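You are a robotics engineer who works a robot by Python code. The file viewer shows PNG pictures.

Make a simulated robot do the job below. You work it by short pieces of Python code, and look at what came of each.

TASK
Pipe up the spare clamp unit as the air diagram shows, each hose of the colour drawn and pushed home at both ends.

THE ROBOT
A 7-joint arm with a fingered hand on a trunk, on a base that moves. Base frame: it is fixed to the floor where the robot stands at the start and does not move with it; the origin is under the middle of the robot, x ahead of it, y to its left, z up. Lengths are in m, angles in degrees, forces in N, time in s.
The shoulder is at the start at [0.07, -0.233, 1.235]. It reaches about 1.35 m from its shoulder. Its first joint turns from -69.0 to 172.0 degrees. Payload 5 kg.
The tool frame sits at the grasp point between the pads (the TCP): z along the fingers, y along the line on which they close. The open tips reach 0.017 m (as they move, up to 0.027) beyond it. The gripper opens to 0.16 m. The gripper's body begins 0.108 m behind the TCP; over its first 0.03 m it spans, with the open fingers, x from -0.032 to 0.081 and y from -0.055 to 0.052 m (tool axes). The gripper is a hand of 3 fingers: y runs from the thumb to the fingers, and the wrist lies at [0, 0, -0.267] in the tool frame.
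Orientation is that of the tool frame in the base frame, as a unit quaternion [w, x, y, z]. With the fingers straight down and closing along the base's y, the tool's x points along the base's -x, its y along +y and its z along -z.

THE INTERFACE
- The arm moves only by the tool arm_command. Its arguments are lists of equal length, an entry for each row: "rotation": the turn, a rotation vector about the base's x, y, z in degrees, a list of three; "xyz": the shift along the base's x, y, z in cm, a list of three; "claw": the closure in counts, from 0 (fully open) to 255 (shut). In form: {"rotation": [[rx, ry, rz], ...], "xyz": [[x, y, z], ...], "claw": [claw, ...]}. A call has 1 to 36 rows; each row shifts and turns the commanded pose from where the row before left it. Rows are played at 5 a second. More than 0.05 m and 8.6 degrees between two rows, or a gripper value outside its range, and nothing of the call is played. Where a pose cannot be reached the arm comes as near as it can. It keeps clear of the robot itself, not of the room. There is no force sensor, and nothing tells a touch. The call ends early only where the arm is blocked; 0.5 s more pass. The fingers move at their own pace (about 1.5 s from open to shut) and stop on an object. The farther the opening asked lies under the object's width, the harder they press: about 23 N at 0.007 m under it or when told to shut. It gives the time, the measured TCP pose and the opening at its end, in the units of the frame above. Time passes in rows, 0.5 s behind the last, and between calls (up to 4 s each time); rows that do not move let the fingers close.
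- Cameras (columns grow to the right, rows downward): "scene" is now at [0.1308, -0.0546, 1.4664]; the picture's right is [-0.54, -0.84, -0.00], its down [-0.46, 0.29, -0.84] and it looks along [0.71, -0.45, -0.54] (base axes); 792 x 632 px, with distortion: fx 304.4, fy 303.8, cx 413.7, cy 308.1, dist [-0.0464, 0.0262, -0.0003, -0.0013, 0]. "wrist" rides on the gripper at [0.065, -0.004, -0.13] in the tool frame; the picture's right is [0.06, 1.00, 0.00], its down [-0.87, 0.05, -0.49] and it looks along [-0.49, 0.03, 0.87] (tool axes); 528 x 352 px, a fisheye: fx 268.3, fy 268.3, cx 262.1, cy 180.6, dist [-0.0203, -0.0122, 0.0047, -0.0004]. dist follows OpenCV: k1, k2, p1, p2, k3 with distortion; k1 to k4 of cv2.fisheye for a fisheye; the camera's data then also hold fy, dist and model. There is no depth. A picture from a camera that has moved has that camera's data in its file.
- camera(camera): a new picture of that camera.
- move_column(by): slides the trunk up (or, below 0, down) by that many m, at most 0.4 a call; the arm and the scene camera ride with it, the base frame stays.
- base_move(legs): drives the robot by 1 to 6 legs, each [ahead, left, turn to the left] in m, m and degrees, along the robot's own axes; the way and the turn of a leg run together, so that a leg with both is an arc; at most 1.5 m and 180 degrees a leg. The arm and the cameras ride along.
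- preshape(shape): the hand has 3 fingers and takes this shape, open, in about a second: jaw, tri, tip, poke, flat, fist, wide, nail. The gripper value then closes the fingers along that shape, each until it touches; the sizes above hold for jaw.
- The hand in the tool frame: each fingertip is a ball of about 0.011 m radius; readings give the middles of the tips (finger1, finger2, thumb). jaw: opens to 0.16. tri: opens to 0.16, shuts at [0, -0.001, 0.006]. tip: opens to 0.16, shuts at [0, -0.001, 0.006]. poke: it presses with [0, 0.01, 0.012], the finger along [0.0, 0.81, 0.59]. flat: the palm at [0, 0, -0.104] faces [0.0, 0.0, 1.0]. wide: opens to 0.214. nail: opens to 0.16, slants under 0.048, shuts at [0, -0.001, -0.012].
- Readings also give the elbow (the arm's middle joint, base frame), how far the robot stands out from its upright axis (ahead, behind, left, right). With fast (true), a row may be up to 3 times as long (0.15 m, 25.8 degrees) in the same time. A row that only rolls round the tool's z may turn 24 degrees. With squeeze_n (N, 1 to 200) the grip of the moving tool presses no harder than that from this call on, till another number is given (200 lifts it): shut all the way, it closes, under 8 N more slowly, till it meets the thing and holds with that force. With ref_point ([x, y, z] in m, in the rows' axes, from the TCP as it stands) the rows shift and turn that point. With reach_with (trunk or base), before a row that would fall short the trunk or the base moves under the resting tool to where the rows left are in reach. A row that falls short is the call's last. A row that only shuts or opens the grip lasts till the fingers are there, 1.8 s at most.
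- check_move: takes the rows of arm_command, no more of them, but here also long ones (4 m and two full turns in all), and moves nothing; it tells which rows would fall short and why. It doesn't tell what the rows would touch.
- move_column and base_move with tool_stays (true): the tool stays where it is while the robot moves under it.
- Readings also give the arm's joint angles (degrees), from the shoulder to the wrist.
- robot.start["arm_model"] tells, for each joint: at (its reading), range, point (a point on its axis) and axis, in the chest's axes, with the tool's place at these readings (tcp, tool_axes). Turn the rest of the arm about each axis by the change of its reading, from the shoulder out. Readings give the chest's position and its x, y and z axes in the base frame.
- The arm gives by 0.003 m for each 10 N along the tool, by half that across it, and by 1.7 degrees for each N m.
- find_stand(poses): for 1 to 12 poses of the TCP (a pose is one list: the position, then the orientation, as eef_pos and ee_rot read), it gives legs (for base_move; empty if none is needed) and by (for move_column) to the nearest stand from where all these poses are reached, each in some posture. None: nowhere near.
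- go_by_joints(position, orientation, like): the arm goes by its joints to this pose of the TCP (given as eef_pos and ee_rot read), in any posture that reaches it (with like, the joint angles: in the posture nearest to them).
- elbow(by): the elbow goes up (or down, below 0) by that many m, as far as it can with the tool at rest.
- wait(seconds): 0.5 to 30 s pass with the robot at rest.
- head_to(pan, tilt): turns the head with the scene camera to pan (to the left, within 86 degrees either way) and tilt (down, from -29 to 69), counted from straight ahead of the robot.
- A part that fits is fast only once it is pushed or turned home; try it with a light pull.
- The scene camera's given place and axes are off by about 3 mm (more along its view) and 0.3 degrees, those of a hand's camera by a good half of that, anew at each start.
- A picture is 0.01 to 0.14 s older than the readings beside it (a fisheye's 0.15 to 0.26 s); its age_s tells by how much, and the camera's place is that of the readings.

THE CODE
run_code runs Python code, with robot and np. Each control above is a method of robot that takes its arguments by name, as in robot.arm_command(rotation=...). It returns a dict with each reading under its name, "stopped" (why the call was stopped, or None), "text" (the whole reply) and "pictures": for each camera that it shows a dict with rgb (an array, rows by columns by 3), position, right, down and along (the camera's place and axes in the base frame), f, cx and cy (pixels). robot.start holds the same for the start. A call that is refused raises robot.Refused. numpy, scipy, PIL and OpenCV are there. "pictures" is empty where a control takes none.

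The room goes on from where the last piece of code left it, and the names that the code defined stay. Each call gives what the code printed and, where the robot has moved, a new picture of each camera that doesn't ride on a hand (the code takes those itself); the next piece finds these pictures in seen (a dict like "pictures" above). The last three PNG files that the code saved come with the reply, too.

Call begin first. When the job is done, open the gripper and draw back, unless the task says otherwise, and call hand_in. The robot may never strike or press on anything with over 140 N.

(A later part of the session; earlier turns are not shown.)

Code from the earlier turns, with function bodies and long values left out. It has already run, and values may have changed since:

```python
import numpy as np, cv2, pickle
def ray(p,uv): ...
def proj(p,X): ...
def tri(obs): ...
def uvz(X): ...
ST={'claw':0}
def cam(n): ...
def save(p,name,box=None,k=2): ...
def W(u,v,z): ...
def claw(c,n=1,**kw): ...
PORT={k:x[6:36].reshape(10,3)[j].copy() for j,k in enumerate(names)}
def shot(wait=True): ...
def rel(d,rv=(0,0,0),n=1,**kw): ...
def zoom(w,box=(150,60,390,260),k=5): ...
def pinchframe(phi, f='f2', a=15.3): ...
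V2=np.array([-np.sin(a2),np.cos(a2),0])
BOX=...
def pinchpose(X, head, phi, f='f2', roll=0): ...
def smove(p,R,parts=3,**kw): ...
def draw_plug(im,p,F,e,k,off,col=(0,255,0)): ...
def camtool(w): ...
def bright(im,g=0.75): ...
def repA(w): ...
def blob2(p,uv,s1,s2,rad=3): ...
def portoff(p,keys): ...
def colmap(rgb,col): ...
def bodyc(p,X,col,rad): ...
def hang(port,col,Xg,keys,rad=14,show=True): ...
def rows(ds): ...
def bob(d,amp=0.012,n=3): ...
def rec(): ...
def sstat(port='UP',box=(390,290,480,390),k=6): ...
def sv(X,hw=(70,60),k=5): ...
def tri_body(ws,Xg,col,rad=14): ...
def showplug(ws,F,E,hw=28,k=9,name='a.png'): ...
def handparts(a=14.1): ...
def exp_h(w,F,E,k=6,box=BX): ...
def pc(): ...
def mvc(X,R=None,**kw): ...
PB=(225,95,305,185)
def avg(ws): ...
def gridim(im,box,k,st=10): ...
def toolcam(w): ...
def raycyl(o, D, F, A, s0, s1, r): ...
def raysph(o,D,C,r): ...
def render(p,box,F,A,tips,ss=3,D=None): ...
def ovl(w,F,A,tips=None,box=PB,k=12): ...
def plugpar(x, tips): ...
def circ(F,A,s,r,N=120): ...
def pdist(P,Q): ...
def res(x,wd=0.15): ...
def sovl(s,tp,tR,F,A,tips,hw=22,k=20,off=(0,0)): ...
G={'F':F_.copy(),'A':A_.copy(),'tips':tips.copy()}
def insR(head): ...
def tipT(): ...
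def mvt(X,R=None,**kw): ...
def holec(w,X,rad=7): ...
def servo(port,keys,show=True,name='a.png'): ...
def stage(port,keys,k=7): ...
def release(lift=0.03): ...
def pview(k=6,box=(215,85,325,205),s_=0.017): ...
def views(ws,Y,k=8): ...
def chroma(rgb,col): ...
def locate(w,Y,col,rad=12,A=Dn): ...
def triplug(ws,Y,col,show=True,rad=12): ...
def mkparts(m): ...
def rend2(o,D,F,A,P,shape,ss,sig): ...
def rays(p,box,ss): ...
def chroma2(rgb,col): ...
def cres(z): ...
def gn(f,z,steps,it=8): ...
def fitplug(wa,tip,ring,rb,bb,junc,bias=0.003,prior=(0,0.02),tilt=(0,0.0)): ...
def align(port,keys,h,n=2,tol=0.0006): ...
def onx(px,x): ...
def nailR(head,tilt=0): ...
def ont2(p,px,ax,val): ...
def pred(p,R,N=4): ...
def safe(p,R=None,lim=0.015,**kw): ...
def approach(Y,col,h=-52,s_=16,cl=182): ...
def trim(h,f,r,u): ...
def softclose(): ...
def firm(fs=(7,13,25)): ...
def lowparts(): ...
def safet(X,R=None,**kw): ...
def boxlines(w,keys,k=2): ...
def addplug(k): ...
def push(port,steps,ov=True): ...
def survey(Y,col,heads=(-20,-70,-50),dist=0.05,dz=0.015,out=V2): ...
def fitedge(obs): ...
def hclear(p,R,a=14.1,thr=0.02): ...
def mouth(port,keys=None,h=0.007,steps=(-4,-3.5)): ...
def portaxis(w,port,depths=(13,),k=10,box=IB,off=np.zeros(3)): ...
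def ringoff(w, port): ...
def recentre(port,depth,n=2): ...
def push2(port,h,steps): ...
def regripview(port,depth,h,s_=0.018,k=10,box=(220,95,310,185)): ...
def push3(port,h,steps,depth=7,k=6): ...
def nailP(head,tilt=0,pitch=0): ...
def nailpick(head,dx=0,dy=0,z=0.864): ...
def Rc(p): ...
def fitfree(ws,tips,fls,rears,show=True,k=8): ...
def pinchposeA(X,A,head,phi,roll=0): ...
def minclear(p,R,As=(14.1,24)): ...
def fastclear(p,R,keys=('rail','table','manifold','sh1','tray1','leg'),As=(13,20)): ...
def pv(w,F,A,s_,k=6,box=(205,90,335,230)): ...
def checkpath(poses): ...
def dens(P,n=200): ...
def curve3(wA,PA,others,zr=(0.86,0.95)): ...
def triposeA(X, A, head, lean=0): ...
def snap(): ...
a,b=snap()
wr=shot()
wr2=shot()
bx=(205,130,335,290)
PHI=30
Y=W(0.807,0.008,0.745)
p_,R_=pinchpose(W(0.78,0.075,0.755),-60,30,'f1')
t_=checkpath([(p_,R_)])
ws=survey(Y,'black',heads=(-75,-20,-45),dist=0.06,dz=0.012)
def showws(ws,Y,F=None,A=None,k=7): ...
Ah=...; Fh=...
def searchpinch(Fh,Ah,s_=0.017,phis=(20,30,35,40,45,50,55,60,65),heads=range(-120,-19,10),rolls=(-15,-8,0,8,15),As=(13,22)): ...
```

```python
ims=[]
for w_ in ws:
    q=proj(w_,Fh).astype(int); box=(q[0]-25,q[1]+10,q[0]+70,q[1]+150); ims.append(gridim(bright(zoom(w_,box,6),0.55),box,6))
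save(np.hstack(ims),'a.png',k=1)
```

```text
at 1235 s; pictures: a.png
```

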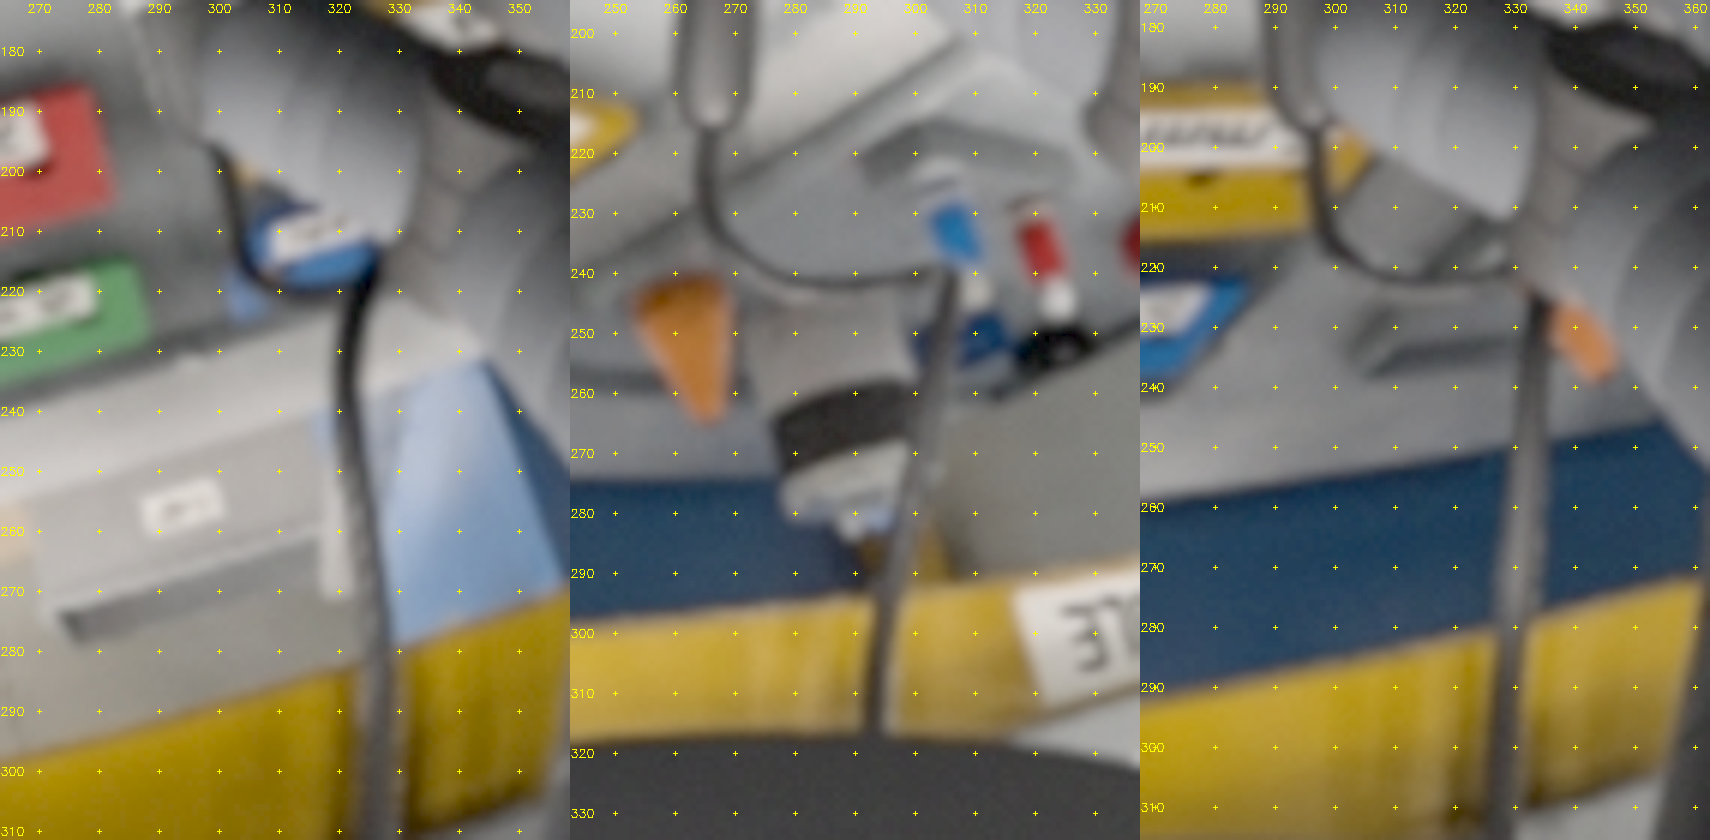

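```python
C0=[(298.5,195.5),(302,204),(304,213),(308,218.5),(315,219.5),(323,216),(328,211),(326,214),(323,220),(321,232),(323,250),(326,275),(326.5,310)]
C1=[(266,215.5),(265,225),(267.5,234),(275,240),(286,242),(297,240.5),(305,238.5),(305,247),(302,265),(298,285),(294,300),(293,316)]
C2=[(296,197.5),(297,207),(299,216),(305,221),(315,222.5),(328,220.5),(335,218),(334,226),(332,245),(330,270),(328.5,295),(327.5,312)]
def curveR(wA,PA,others,dr=(0.08,0.26)):
    out=[]
    for q in PA:
        d=ray(wA,np.array(q,float)); ts=np.arange(dr[0],dr[1],0.0005); X=wA['position']+ts[:,None]*d; er=np.zeros(len(ts))
        for w_,P in others: er+=np.linalg.norm(proj(w_,X)[:,None]-dens(P)[None],axis=2).min(1)**2
        i=er.argmin(); out.append(X[i]); print(q,uvz(X[i]).round(4),round(er[i]**.5,1))
    return np.array(out)
Hh=curveR(ws[1],C1,[(ws[0],C0),(ws[2],C2)])
def dens3(P,n=120):
    d=np.r_[0,np.cumsum(np.linalg.norm(np.diff(P,axis=0),axis=1))]; t=np.linspace(0,d[-1],n); return np.stack([np.interp(t,d,P[:,i]) for i in range(3)],1)
from scipy.spatial import cKDTree
def hoseclear(p,R,a,H):
    best=(99,None)
    T=cKDTree(H)
    for nm,v in handparts(a).items():
        d=T.query(p+v@R.T)[0].min()*1000-2
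        if d<best[0]: best=(round(d,1),nm)
    return best
H3=dens3(Hh)
for head,phi,roll in ((-55,55,-10),(-50,55,-8),(-60,58,-8),(-70,62,-8)):
    p_,R_=pinchposeA(Fh-Ah*0.017,Ah,head,phi,roll); c_,e_,l_,n_=pinchframe(phi,'f1'); E=R_@e_
    print(head,phi,roll,'table',round(fastclear(p_,R_,As=(13,22)),1),'final',[hoseclear(p_,R_,a,H3) for a in (14,18,22)])
    print('   in',[hoseclear(p_-E*d+Ah*dn,R_,24,H3) for d,dn in ((0.04,0.012),(0.03,0.012),(0.02,0.012),(0.01,0.012),(0,0.012),(0,0.006))])
```

```text
(266, 215.5) [0.8147 0.004  0.7606] 0.9
(265, 225) [ 0.8159 -0.0003  0.7673] 0.8
(267.5, 234) [0.8157 0.     0.7758] 1.9
(275, 240) [ 0.8351 -0.0072  0.7756] 0.3
(286, 242) [0.8275 0.0077 0.7849] 2.9
(297, 240.5) [0.8249 0.0194 0.789 ] 1.9
(305, 238.5) [0.8225 0.0279 0.7914] 0.6
(305, 247) [0.8181 0.028  0.7991] 0.7
(302, 265) [0.8148 0.0229 0.8117] 0.9
(298, 285) [0.8135 0.0158 0.825 ] 0.8
(294, 300) [0.8123 0.0097 0.8348] 1.1
(293, 316) [0.8092 0.0073 0.8463] 0.8
-55 55 -10 table 7.5 final [(np.float64(-1.6), 'f2tip'), (np.float64(-1.3), 'f2tip'), (np.float64(-1.4), 'f2tip')]
   in [(np.float64(-0.5), 'f2dj'), (np.float64(-0.7), 'f2dj'), (np.float64(-1.4), 'f2dj'), (np.float64(1.7), 'f2dj'), (np.float64(4.4), 'f2tip'), (np.float64(-1.4), 'f2tip')]
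-50 55 -8 table 7.8 final [(np.float64(-1.6), 'f2tip'), (np.float64(-1.5), 'f2tip'), (np.float64(-1.6), 'f2tip')]
   in [(np.float64(-1.3), 'f2dj'), (np.float64(-0.9), 'f2dj'), (np.float64(-1.6), 'f2dj'), (np.float64(0.6), 'f2dj'), (np.float64(3.3), 'f2prox'), (np.float64(-1.3), 'f2tip')]
-60 58 -8 table 6.9 final [(np.float64(-1.3), 'f2tip'), (np.float64(-1.5), 'f2tip'), (np.float64(-1.2), 'f2tip')]
   in [(np.float64(-0.6), 'f2dj'), (np.float64(-1.5), 'f2dj'), (np.float64(-0.6), 'f2dj'), (np.float64(1.0), 'f2dj'), (np.float64(2.9), 'f2tip'), (np.float64(-1.3), 'f2tip')]
-70 62 -8 table 6.1 final [(np.float64(-1.5), 'f2tip'), (np.float64(-1.6), 'f2tip'), (np.float64(-1.4), 'f2tip')]
   in [(np.float64(-0.6), 'f2dj'), (np.float64(0.2), 'f2dj'), (np.float64(0.8), 'f2dj'), (np.float64(1.3), 'f2tip'), (np.float64(2.2), 'f2tip'), (np.float64(-1.5), 'f2tip')]
at 1235 s; pictures: none, as the robot has not moved
```

```python
Hh[3]=W(0.8205,0.001,0.7815); Hh[4]=W(0.8245,0.009,0.7865); H3=dens3(Hh)
for head,phi,roll in ((-55,55,-10),(-50,55,-8),(-50,52,-12),(-40,55,-10),(-60,58,-8)):
    p_,R_=pinchposeA(Fh-Ah*0.017,Ah,head,phi,roll); c_,e_,l_,n_=pinchframe(phi,'f1'); E=R_@e_
    f=lambda t:(float(t[0]),t[1])
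    print(head,phi,roll,'table',round(fastclear(p_,R_,As=(13,22)),1),'final',[f(hoseclear(p_,R_,a,H3)) for a in (5,14,18,22)])
    print('   in',[f(hoseclear(p_-E*d+Ah*dn,R_,26,H3)) for d,dn in ((0.05,0.02),(0.04,0.02),(0.03,0.02),(0.02,0.02),(0.01,0.018),(0,0.014),(0,0.006))])
```

```text
-55 55 -10 table 7.5 final [(-1.3, 'f2dj'), (1.2, 'f2dj'), (4.2, 'f2dj'), (7.4, 'f2dj')]
   in [(8.3, 'f2dj'), (6.1, 'f2dj'), (-0.7, 'f2dj'), (0.4, 'f2dj'), (6.1, 'f2dj'), (8.1, 'f2prox'), (9.2, 'f2prox')]
-50 55 -8 table 7.8 final [(-1.2, 'ttip'), (-0.9, 'f2dj'), (1.6, 'f2dj'), (4.3, 'f2prox')]
   in [(7.9, 'f2dj'), (5.1, 'f2dj'), (-0.6, 'f2dj'), (-0.7, 'f2dj'), (3.3, 'f2dj'), (3.8, 'f2prox'), (4.8, 'f2prox')]
-50 52 -12 table 3.8 final [(-1.3, 'ttip'), (1.5, 'f2dj'), (4.4, 'f2dj'), (7.6, 'f2dj')]
   in [(10.0, 'f2dj'), (7.1, 'f2dj'), (-0.8, 'f2dj'), (1.6, 'f2dj'), (7.8, 'f2dj'), (8.5, 'f2prox'), (9.5, 'f2prox')]
-40 55 -10 table -1.7 final [(-1.4, 'f2mj'), (-0.1, 'f2dj'), (-1.7, 'f2dj'), (1.4, 'f2dj')]
   in [(12.2, 'f2dj'), (5.7, 'f2dj'), (3.3, 'f2dj'), (0.6, 'f2dj'), (1.1, 'f2dj'), (4.4, 'f2prox'), (5.4, 'f2prox')]
-60 58 -8 table 6.9 final [(-1.3, 'f2dj'), (1.0, 'f2dj'), (4.0, 'f2dj'), (6.9, 'f2tip')]
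   in [(7.1, 'f2dj'), (4.2, 'f2dj'), (-1.5, 'f2dj'), (-0.4, 'f2dj'), (4.5, 'f2dj'), (8.3, 'f2prox'), (9.4, 'f2prox')]
at 1235 s; pictures: none, as the robot has not moved
```

```python
PHI=55; c,e,l,n=pinchframe(PHI,'f1')
pg,Rg=pinchposeA(Fh-Ah*0.0175,Ah,-56,PHI,-10); E=Rg@e; L=Rg@l
path=[(0.05,0.02,0.008),(0.04,0.02,0.008),(0.03,0.02,0.008),(0.02,0.02,0.008),(0.01,0.018,0.006),(0,0.012,0.003),(0,0.005,0.0)]
cl=[(f(hoseclear(pg-E*d+Ah*dn+L*dl,Rg,31.5,H3)),round(float(fastclear(pg-E*d+Ah*dn+L*dl,Rg,As=(32,))),1)) for d,dn,dl in path]; print(cl)
assert min(x[0][0] for x in cl)>2 and min(x[1] for x in cl)>4
safe(ST['p']+V2*0.015+[0,0,-0.02],step=0.02)
for i,(d,dn,dl) in enumerate(path[:5]):
    if i in (0,3,4): safe(pg-E*d+Ah*dn+L*dl,Rg,step=0.012)
    if i==0: wa1=shot()
wa2=shot()
save(np.hstack([pv(wa1,Fh,Ah,0.0175),pv(wa2,Fh,Ah,0.0175)]),'a.png',k=1)
```

```text
[((13.2, 'f2dj'), 50.3), ((8.7, 'f2dj'), 44.8), ((8.5, 'f2dj'), 39.4), ((12.2, 'f2dj'), 34.3), ((15.8, 'f2dj'), 27.2), ((14.3, 'f2prox'), 15.2), ((12.3, 'f2prox'), 10.6)]
at [ 0.7334 -0.2236  0.7451] err mm [-0.3 -0.9  0.1] deg 0.0 w 0.0408 J [54.6, 60.6, -89.1, 127.9, -40.0, -35.4, 26.5]
at [ 0.7561 -0.2415  0.7595] err mm [ 1.2 -1.4  1.4] deg 0.3 w 0.0408 J [49.6, 61.1, -87.5, 129.5, -27.6, -39.6, 26.0]
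at [ 0.7635 -0.2665  0.7478] err mm [ 0.3  0.9 -1.1] deg 0.4 w 0.0408 J [50.9, 58.3, -88.3, 126.6, -28.0, -38.7, 27.0]
at [ 0.7639 -0.277   0.7472] err mm [ 0.2  0.8 -0.4] deg 0.1 w 0.0408 J [51.2, 57.5, -88.0, 125.7, -28.3, -38.7, 27.0]
need (tool x,y,z) [-43.1   9.8  28.9]
need (tool x,y,z) [-22.1   1.8  -1.7]
at 1239 s; pictures: scene, a.png
```

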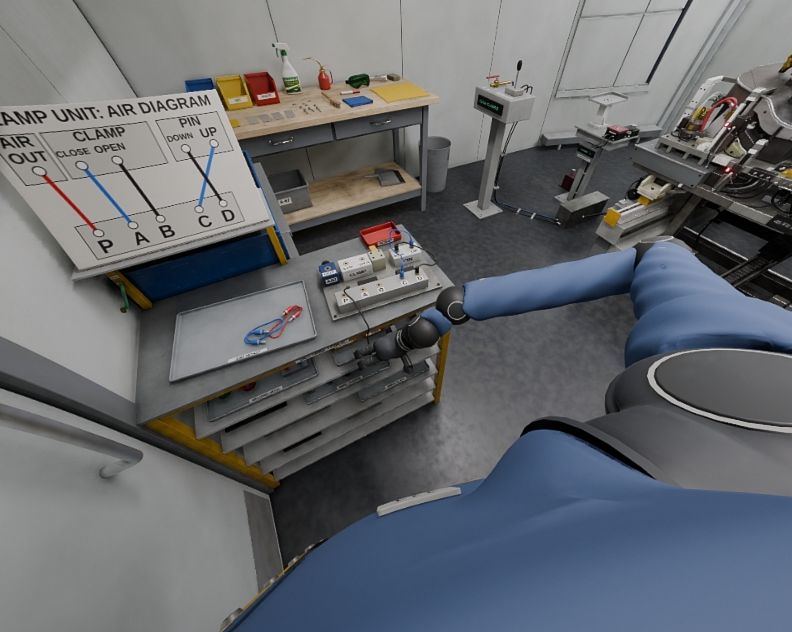

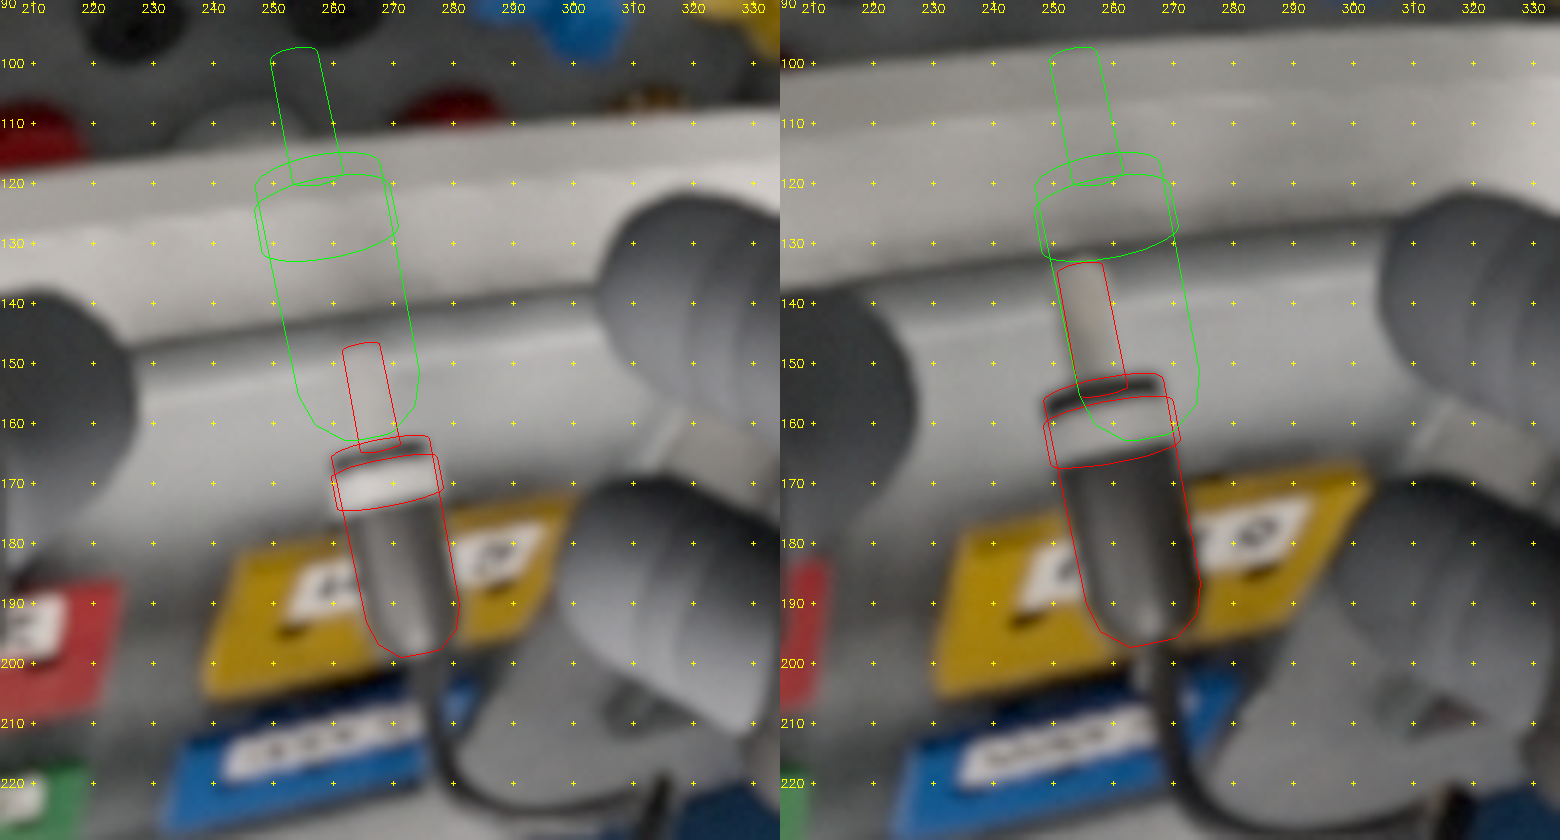

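```python
safe(pg+Ah*0.012+L*0.003,Rg,step=0.005); safe(pg,Rg,step=0.005)
def need(w,F,A,s_):
    tp,tR=camtool(w); return F-A*s_-(tp+tR@c)
wa1=shot(); d=need(wa1,Fh,Ah,0.0175); print(uvz(d)*1e3)
if np.linalg.norm(d)>0.0008: rel(d,n=1)
claw(218); wa2=shot()
save(np.hstack([pv(wa1,Fh,Ah,0.0175),pv(wa2,Fh,Ah,0.0175)]),'a.png',k=1)
```

```text
pred {'h_rail': 0.015} [ 52.  57. -88. 124. -29. -37.  28.]
at [ 0.7621 -0.2897  0.7512] err mm [-0.6  0.1  1.3] deg 0.1 w 0.0408 J [51.9, 56.7, -87.4, 124.7, -29.7, -38.1, 27.9]
pred {'h_rail': 0.007, 'h_table': 0.014} [ 53.  57. -87. 124. -31. -37.  29.]
at [ 0.7577 -0.2937  0.7601] err mm [-0.4  1.2 -0.7] deg 0.5 w 0.0408 J [52.7, 56.9, -86.8, 124.9, -31.1, -37.8, 29.5]
[ 0.1718  1.1532 -0.0529]
claw 218 w 0.0239 [[0.0151, 0.0217, 0.0058], [-0.015, 0.0222, 0.006], [-0.0002, -0.0227, 0.0052]]
need (tool x,y,z) [ 1.   0.4 -0.4]
need (tool x,y,z) [-0.8  0.7 -1.3]
at 1244 s; pictures: scene, a.png
```

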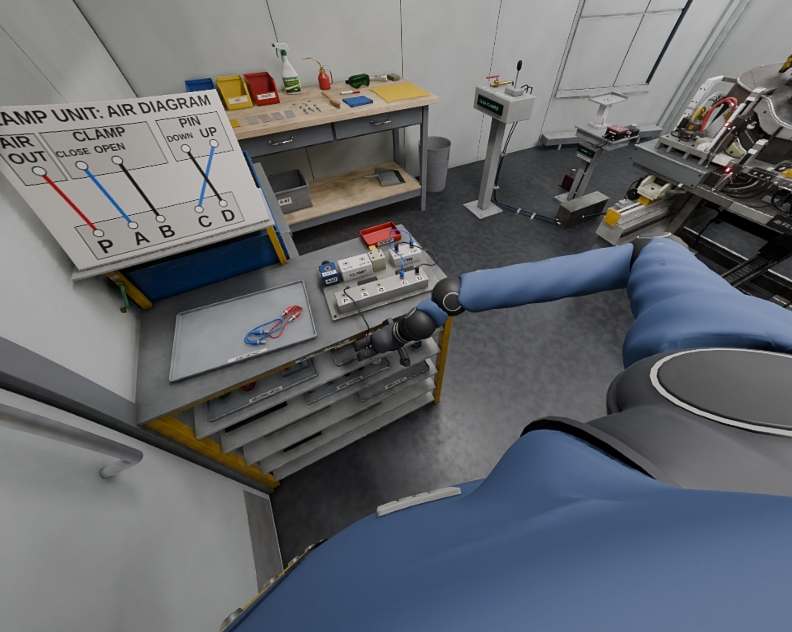

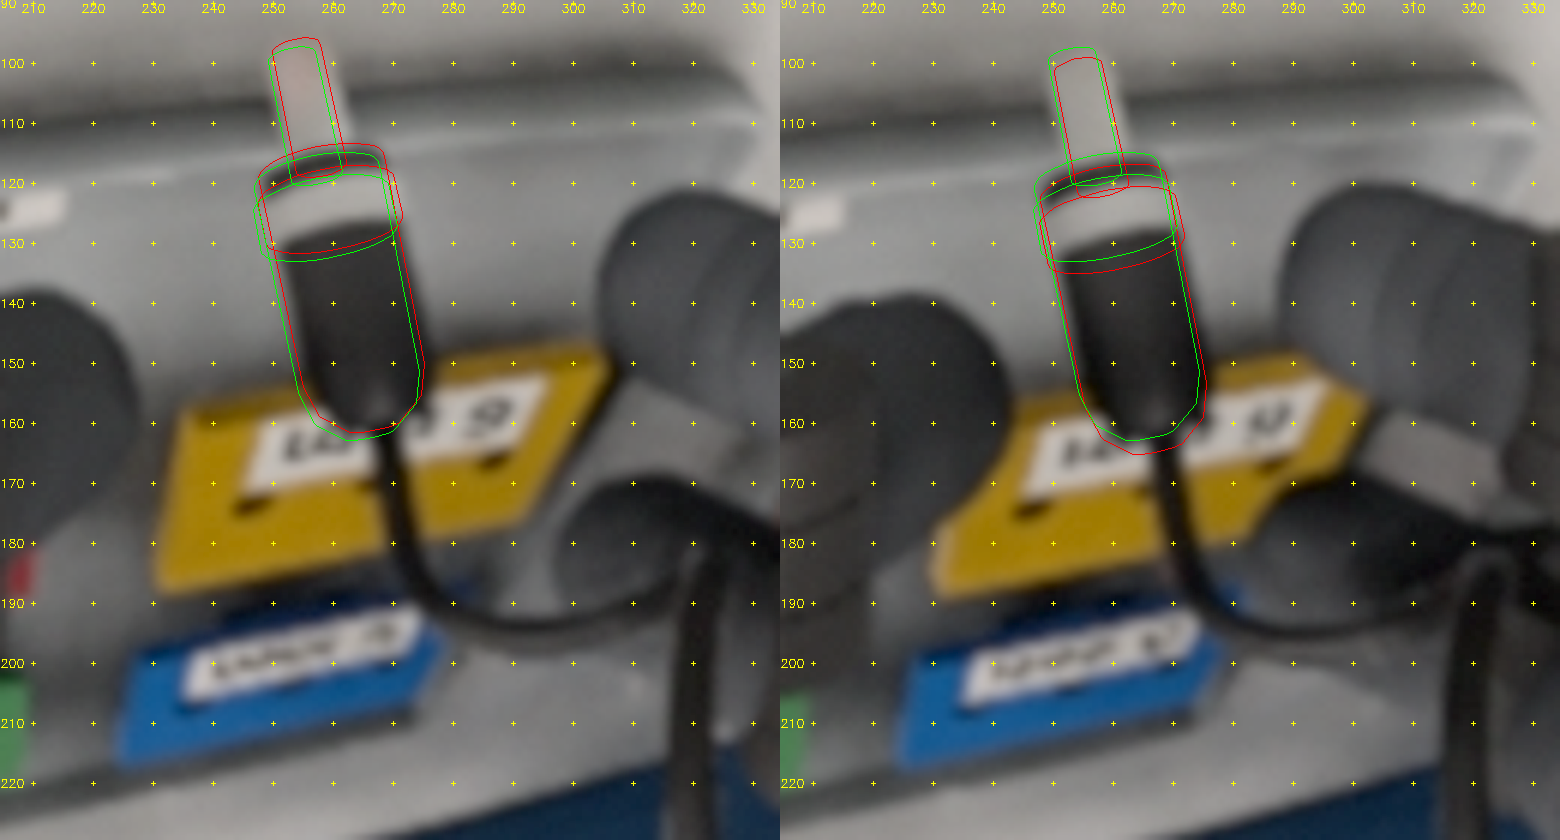

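```python
ims=[]; bx=(215,90,325,215)
claw(228)
for fq in (4,7,10):
    claw(255,n=2,squeeze_n=fq); w=shot(); ims.append(pv(w,Fh,Ah,0.0175,k=5,box=bx)); t=np.array(ST['r']['fingertips']); print('gap',np.linalg.norm(t[0]-t[2]))
save(np.hstack(ims),'a.png',k=1)
```

```text
claw 228 w 0.0162 [[0.0148, 0.0202, 0.007], [-0.0154, 0.019, 0.006], [-0.0002, -0.0199, 0.0046]]
claw 255 w 0.0005 [[0.0154, 0.0157, 0.0066], [-0.0157, 0.007, 0.0058], [-0.0001, -0.012, 0.0045]]
need (tool x,y,z) [-0.8  0.7 -1.3]
gap 0.0318111615631998
claw 255 w 0.0 [[0.0149, 0.0152, 0.0079], [-0.0154, 0.0073, 0.0047], [-0.0001, -0.012, 0.0045]]
need (tool x,y,z) [-0.8  0.7 -1.3]
gap 0.031247399891831
claw 255 w 0.0 [[0.0149, 0.0152, 0.0079], [-0.0152, 0.0045, 0.0048], [-0.0004, -0.0108, 0.0055]]
need (tool x,y,z) [-0.7  0.8 -1.3]
gap 0.030263013729633737
at 1249 s; pictures: scene, a.png
```

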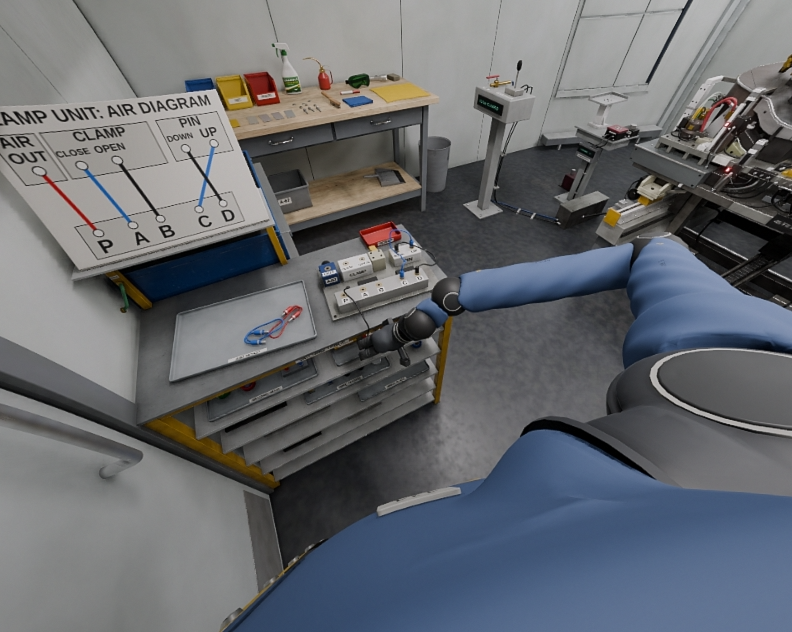

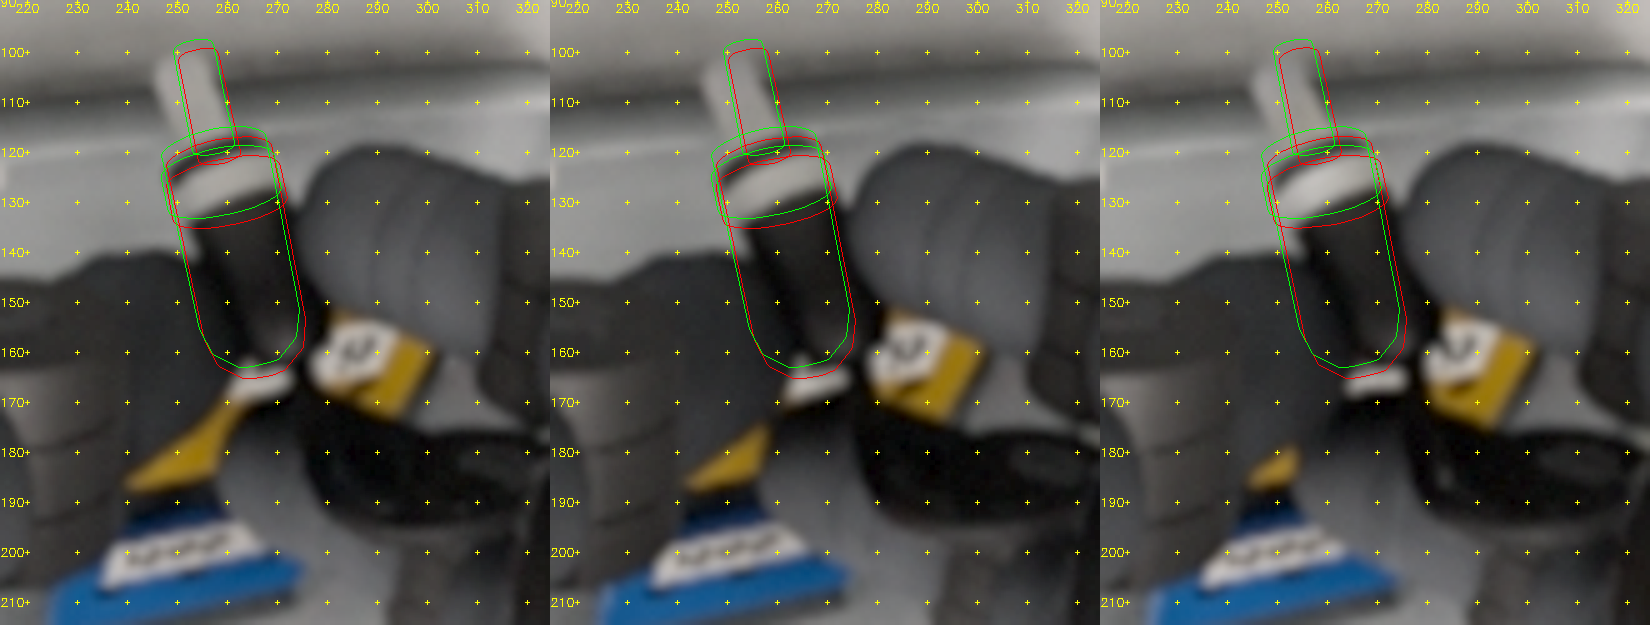

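```python
Rk=ST['R'].copy()
P=[W(0.815,0.05,0.765),W(0.82,0.055,0.87),W(0.83,0.02,0.96),W(0.83,-0.06,1.07)]
t_=checkpath([(x-Rk@c,Rk) for x in P]); print(t_); assert 'every' in t_
for x in P: safe(x-Rk@c,Rk,step=0.015)
w=shot(); save(w['rgb'],'a.png',k=2); print(ST['r']['fingertips'])
s=cam('scene'); q=proj(s,W(0.82,-0.08,0.97)).astype(int); save(zoom(s,(q[0]-60,q[1]-70,q[0]+70,q[1]+70),6),'b.png',k=1)
```

```text
every row is in reach
pred {'h_rail': 0.013} [ 51.  59. -87. 129. -30. -40.  30.]
at [ 0.774  -0.256   0.7713] err mm [ 0.2 -0.6 -2. ] deg 0.2 w 0.0 J [51.7, 58.6, -88.0, 129.8, -30.0, -41.4, 29.9]
pred {'h_table': 0.019} [ 62.  59. -85. 137. -46. -39.  48.]
at [ 0.7811 -0.2516  0.8811] err mm [0.8 0.9 2.8] deg 0.2 w 0.0 J [62.7, 58.9, -84.9, 138.3, -48.2, -39.9, 50.0]
at [ 0.776  -0.2898  0.9676] err mm [-0.8 -1.  -0.7] deg 0.6 w 0.0 J [72.7, 55.9, -81.1, 138.4, -60.3, -31.6, 62.4]
at [ 0.7468 -0.3647  1.0784] err mm [-0.7 -1.5  0.1] deg 0.2 w 0.0 J [83.7, 53.5, -76.5, 131.7, -66.9, -18.2, 66.4]
[[0.0149, 0.0152, 0.0079], [-0.0155, 0.0045, 0.0037], [-0.0004, -0.0108, 0.0055]]
at 1257 s; pictures: scene, a.png, b.png
```

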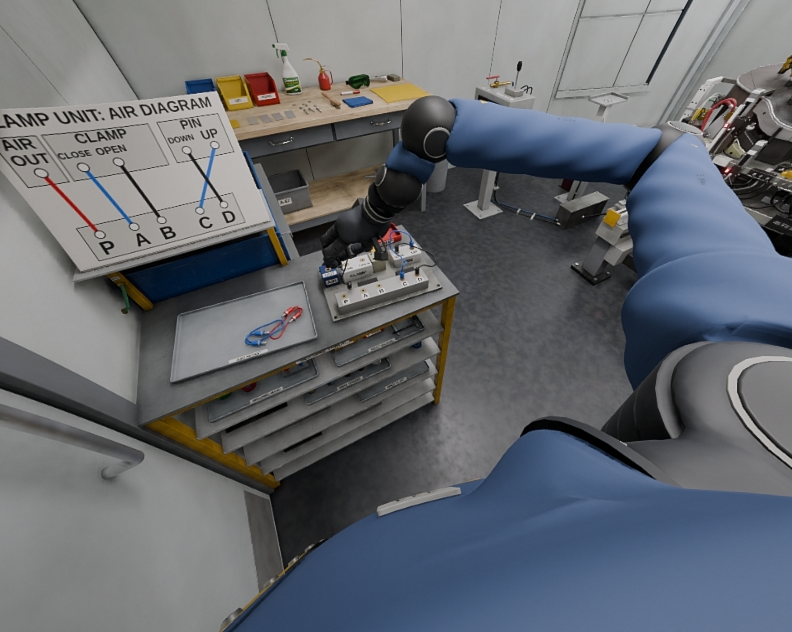

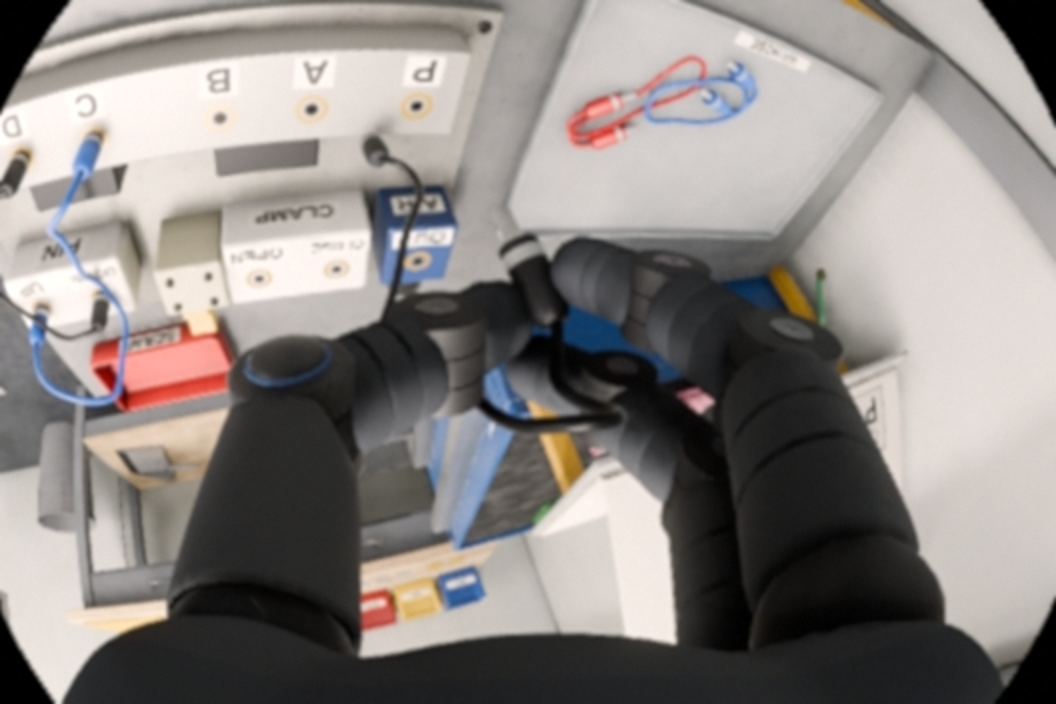

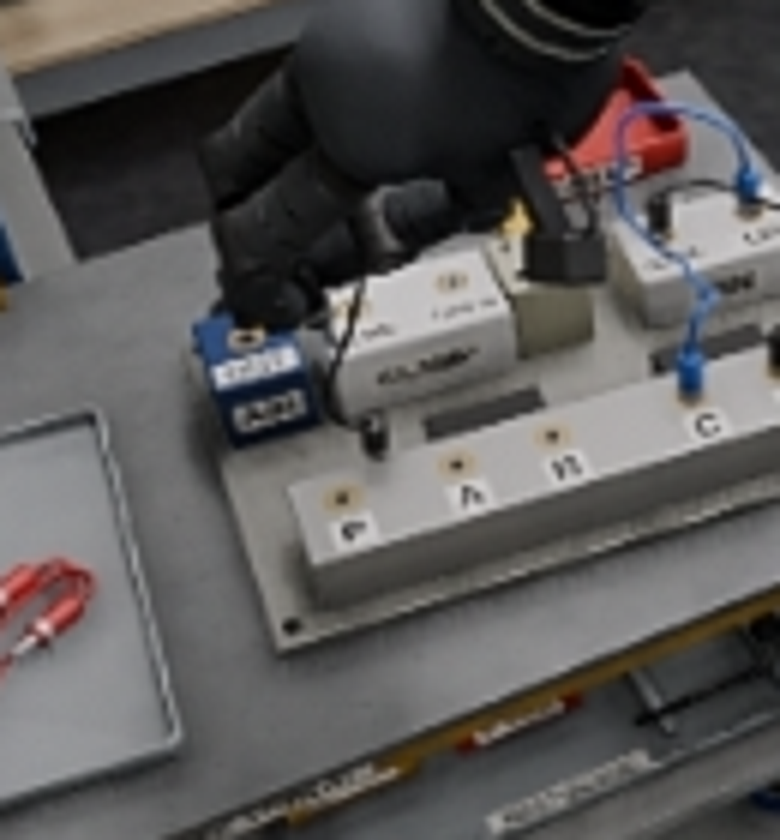

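```python
safe(W(0.84,-0.075,1.14)-Rk@c,Rk,step=0.012)
ws_=[shot()]
for d in (W(0.02,0,0),W(0.02,0.01,0),W(0.0,0.0,0.01)):
    rel(d,n=2); ws_.append(shot())
wa=avg(ws_); save(gridim(bright(zoom(wa,PB,11),0.6),PB,11),'a.png',k=1); print(wa['tips'])
print(robot.start['arm_model'])
```

```text
at [ 0.7525 -0.3806  1.1475] err mm [ 1.2  0.2 -0.8] deg 0.3 w 0.0 J [91.4, 51.1, -74.8, 130.0, -71.4, -11.6, 70.9]
[[ 0.0149  0.0152  0.0079]
 [-0.0155  0.0045  0.0037]
 [-0.0001 -0.0104  0.0046]]
{'at': [127.81, 44.73, -110.79, 118.57, -83.72, 25.96, 70.4], 'range': [[-66.0, 170.0], [-23.0, 147.0], [-147.0, 147.0], [2.0, 144.0], [-84.0, 84.0], [-115.0, 115.0], [-172.0, 172.0]], 'point': [[0.0652, -0.1401, 0.0014], [0.0652, -0.228, 0.0018], [0.1594, -0.3463, 0.076], [0.4072, -0.5972, 0.2538], [0.6, -0.2184, 0.2271], [0.6395, -0.2329, 0.1427], [0.6398, -0.2334, 0.0877]], 'axis': [[0.0, -1.0, 0.0042], [0.6161, -0.0033, -0.7877], [0.5596, -0.702, 0.4406], [-0.3791, 0.2559, 0.8892], [0.8439, -0.2986, 0.4457], [0.3359, 0.9419, -0.0049], [0.0068, -0.0076, -0.9999]], 'slides': [False, False, False, False, False, False, False], 'tcp': [0.6413, -0.235, -0.124], 'tool_axes': [[-1.0, 0.0003, -0.0068], [0.0004, 1.0, -0.0076], [0.0068, -0.0076, -0.9999]]}
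at 1266 s; pictures: scene, a.png
```

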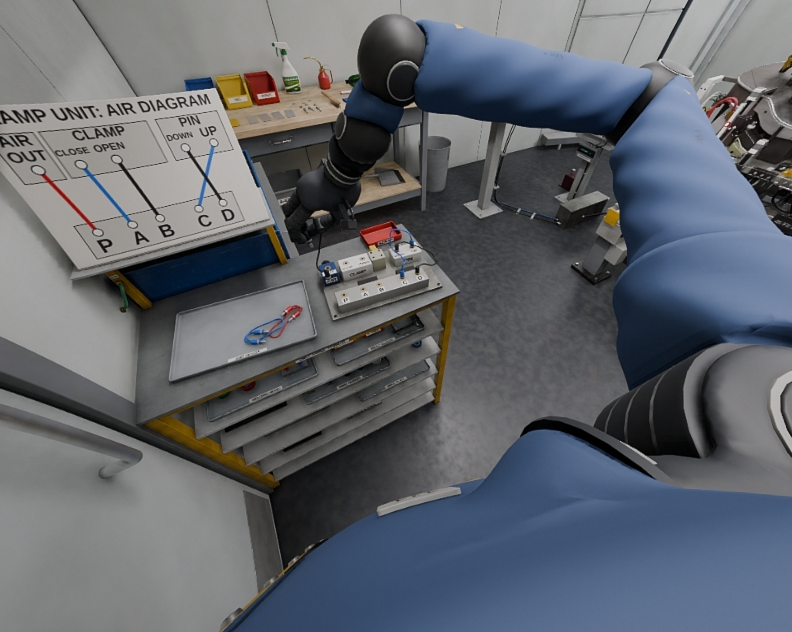

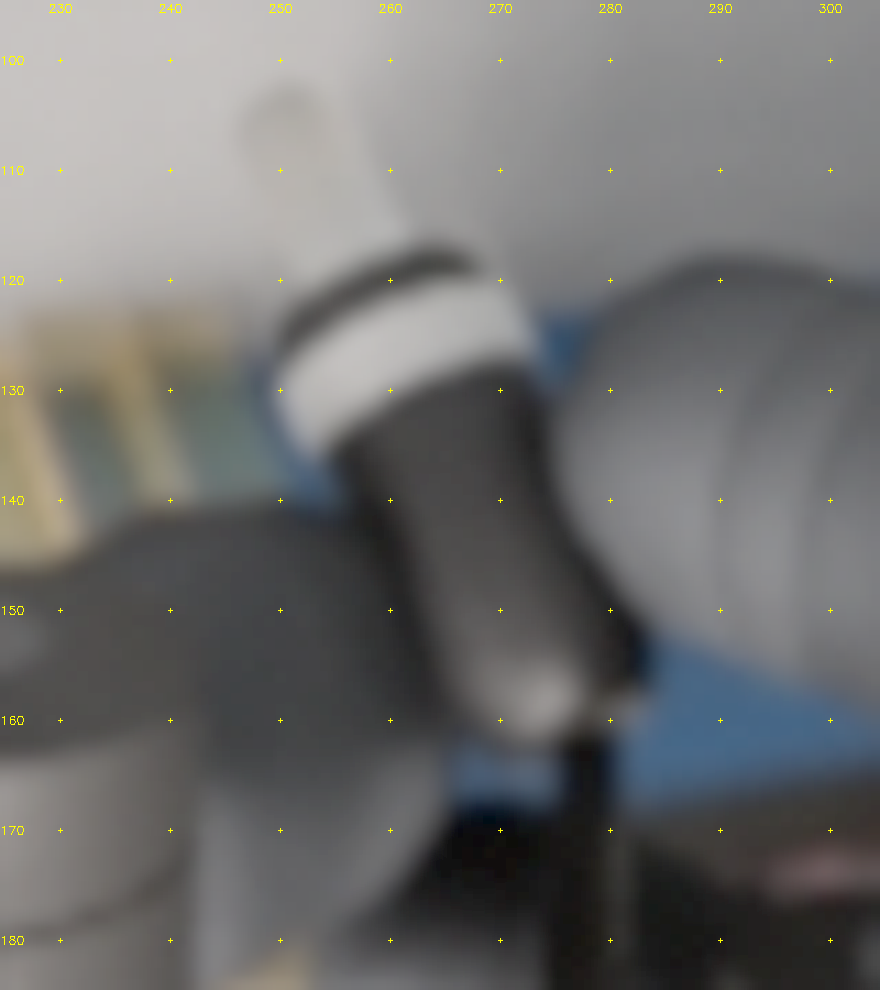

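```python
fitplug(wa,[(246.5,106),(249,102.7),(253,102),(256,103.5)],[(249.7,125.5),(252.5,121.5),(258,118),(263,116.3),(267.5,117.5)],[(250,128),(255,124),(261,121),(267,119.7)],[(255,134.5),(260,131),(266,128.2),(271,127)],np.array([276.5,161]),bias=0,prior=(0,0.2))
lowparts(); print('lean',np.degrees(np.arccos(G['A'][2])))
save(ovl(wa,G['F'],G['A'],G['tips'],box=PB,k=9),'a.png',k=1)
for h in (-30,-15,0):
    R_=insR(h); p_=W(0.868,-0.10,0.900)-R_@tipT(); print(h,hclear(p_,R_,thr=0.03),checkpath([(p_,R_)]))
for h in (-60,-90,-120):
    R_=insR(h); p_=PORT['B']-[0,0,0.007]-R_@tipT(); print('B',h,hclear(p_,R_,thr=0.02))
print(BOX['manifold'])
```

```text
de,dl,s,tilt_l,tilt_e [ 0.18  0.84 16.51 -1.3  -2.17] rms 0.6 F [ 0.019  -0.0038  0.0162] A [ 0.6862 -0.4247  0.5905]
{'f1': np.float64(4.8), 'f2': np.float64(23.6), 'th': np.float64(6.2), 'f1n-1': np.float64(11.4), 'f2n-1': np.float64(30.2), 'thn-1': np.float64(11.0), 'f1n1': np.float64(3.8), 'f2n1': np.float64(22.6), 'thn1': np.float64(3.5)}
lean 53.805937419342236
-30 {'manifold': (7.0, 'tnail')} every row is in reach
-15 {'manifold': (9.2, 'tnail')} every row is in reach
0 {'manifold': (10.1, 'ttip'), 'clamp': (27.3, 'tmj')} every row is in reach
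B -60 {'manifold': (7.3, 'tnail'), 'plC': (5.6, 'tmj')}
B -90 {'manifold': (7.3, 'tnail')}
B -120 {'manifold': (7.3, 'tnail')}
(<function uvz at 0x7f945809ee80>, [0.588, -0.117, 0.86], [0.862, -0.063, 0.908])
at 1266 s; pictures: scene, a.png
```

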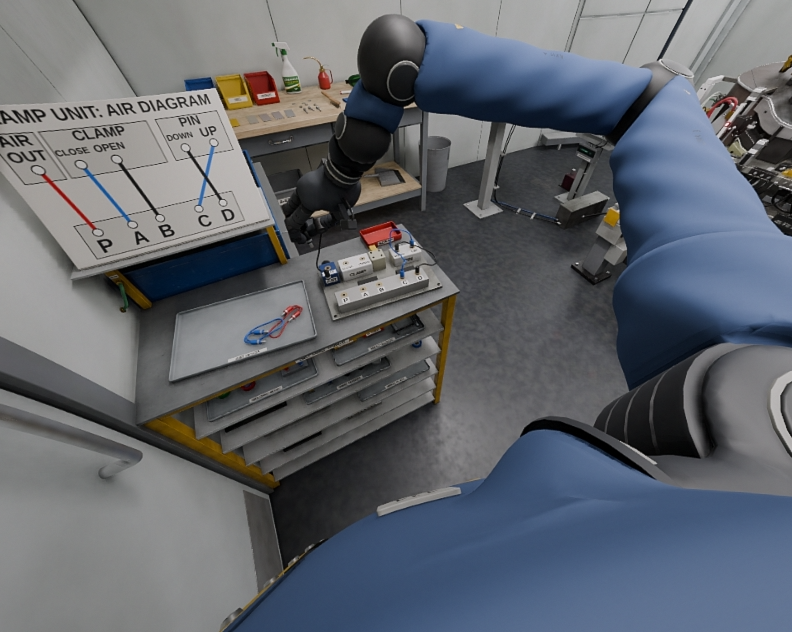

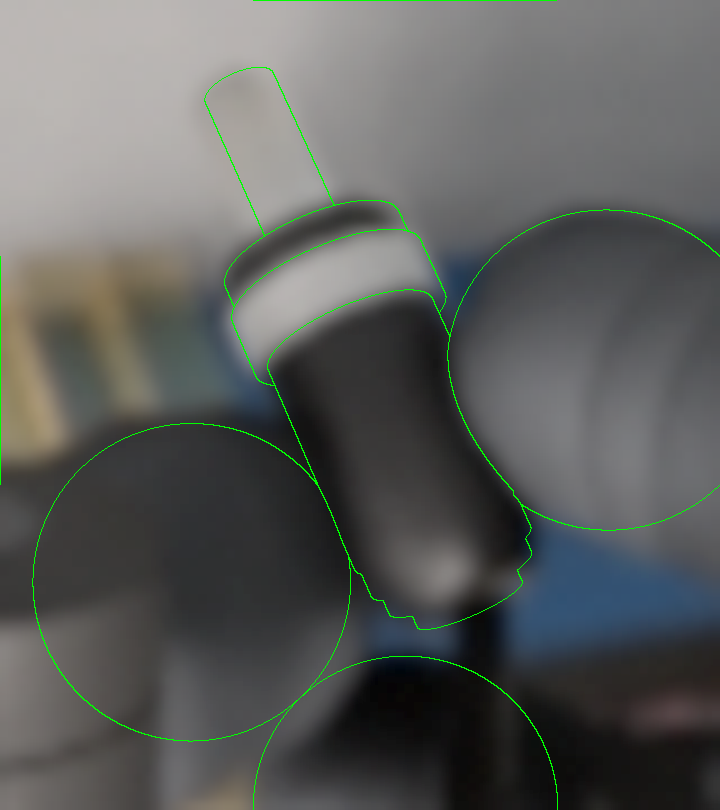

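```python
RI=insR(-5)
safet(W(0.90,-0.12,1.12),RI,step=0.015); robot.wait(seconds=1)
w=shot(); s=cam('scene'); save(w['rgb'],'a.png',k=2)
q=proj(s,W(0.89,-0.12,1.0)).astype(int); bs=(q[0]-60,q[1]-70,q[0]+70,q[1]+70); save(gridim(zoom(s,bs,6),bs,6),'b.png',k=1)
```

```text
at [ 0.7899 -0.448   1.1569] err mm [ 1.3 -1.2 -0.3] deg 0.4 w 0.0 J [84.7, 50.7, -75.9, 109.5, -50.6, 22.6, 13.9]
at 1270 s; pictures: scene, a.png, b.png
```

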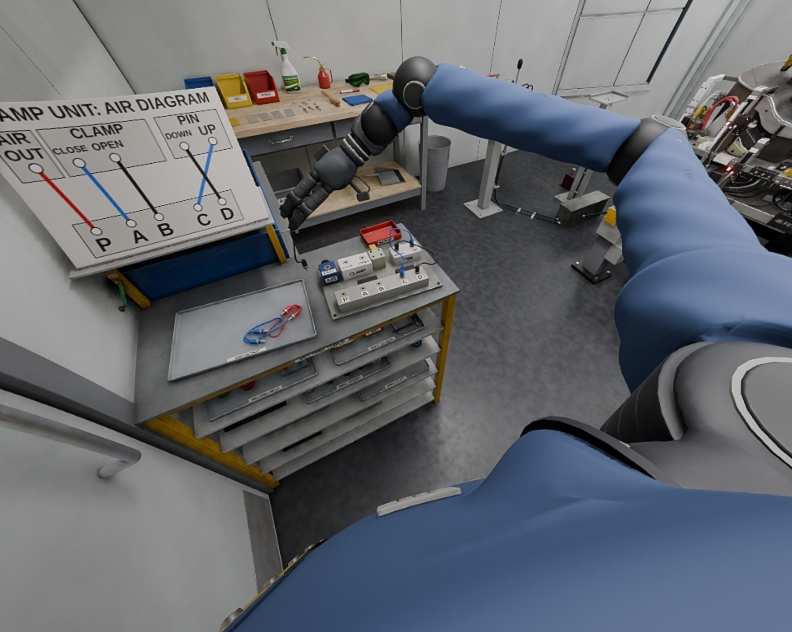

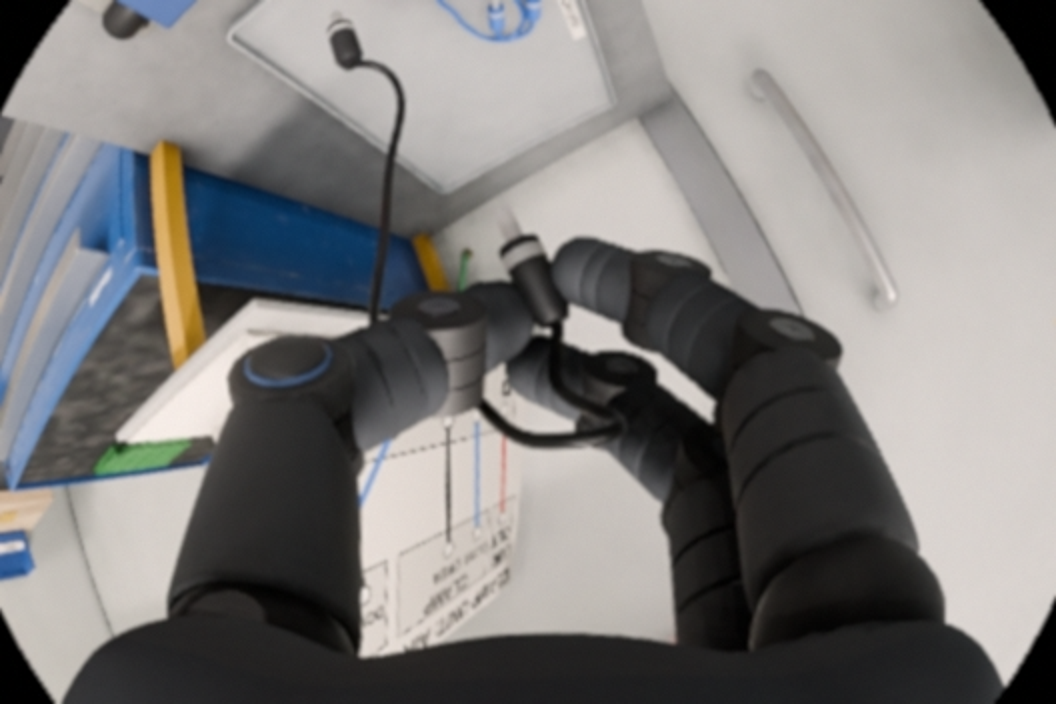

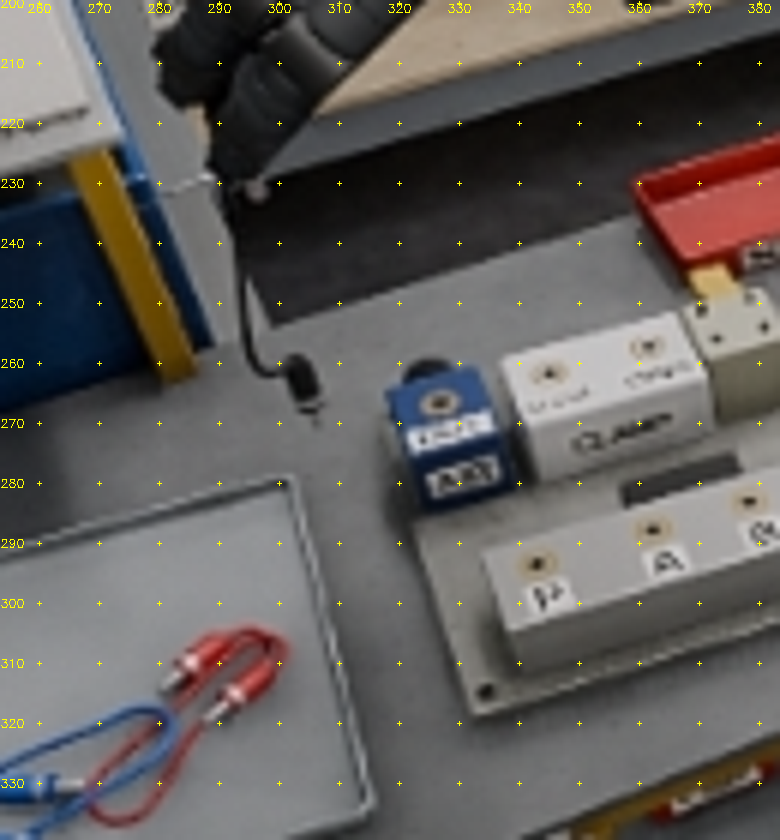

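```python
Y2,r_=tri([(w,np.array([172,22.])),(s,np.array([304,263.]))]); print(uvz(Y2),r_)
T0=ST['p']+ST['R']@tipT(); off=Y2-T0; print(uvz(off))
safet(W(0.915,-0.175,0.89)-off,RI,step=0.012)
safet(W(0.885,-0.10,0.935),RI,step=0.01)
w=shot(); s=cam('scene')
def edgeview(w,k=5,box=(195,60,335,200)):
    im=bright(zoom(w,box,k),0.7); P=np.array([W(0.862,v,0.908) for v in np.linspace(-0.117,-0.063,20)]); q=(proj(w,P)-box[:2]+.5)*k-.5
    cv2.polylines(im,[np.round(q).astype(np.int32)],False,(255,0,0),1); tp,tR=camtool(w); draw_plug(im,w,tp+tR@G['F'],tR@G['A'],k,box[:2]); return im
save(edgeview(w),'a.png',k=1); save(w['rgb'],'b.png',k=2)
```

```text
[ 0.9074 -0.1532  1.0053] [array([0.1, 0.9]), array([0.2, 0.2])]
[ 0.0058 -0.0329 -0.1144]
at [ 0.79   -0.47    1.0421] err mm [1.  0.8 0.4] deg 0.3 w 0.0 J [77.6, 48.4, -80.0, 104.5, -46.1, 19.5, 5.0]
at [ 0.7809 -0.4233  0.9702] err mm [-1.1 -0.6 -2. ] deg 0.6 w 0.0 J [72.1, 52.5, -82.3, 108.2, -41.5, 17.2, 1.0]
at 1276 s; pictures: scene, a.png, b.png
```

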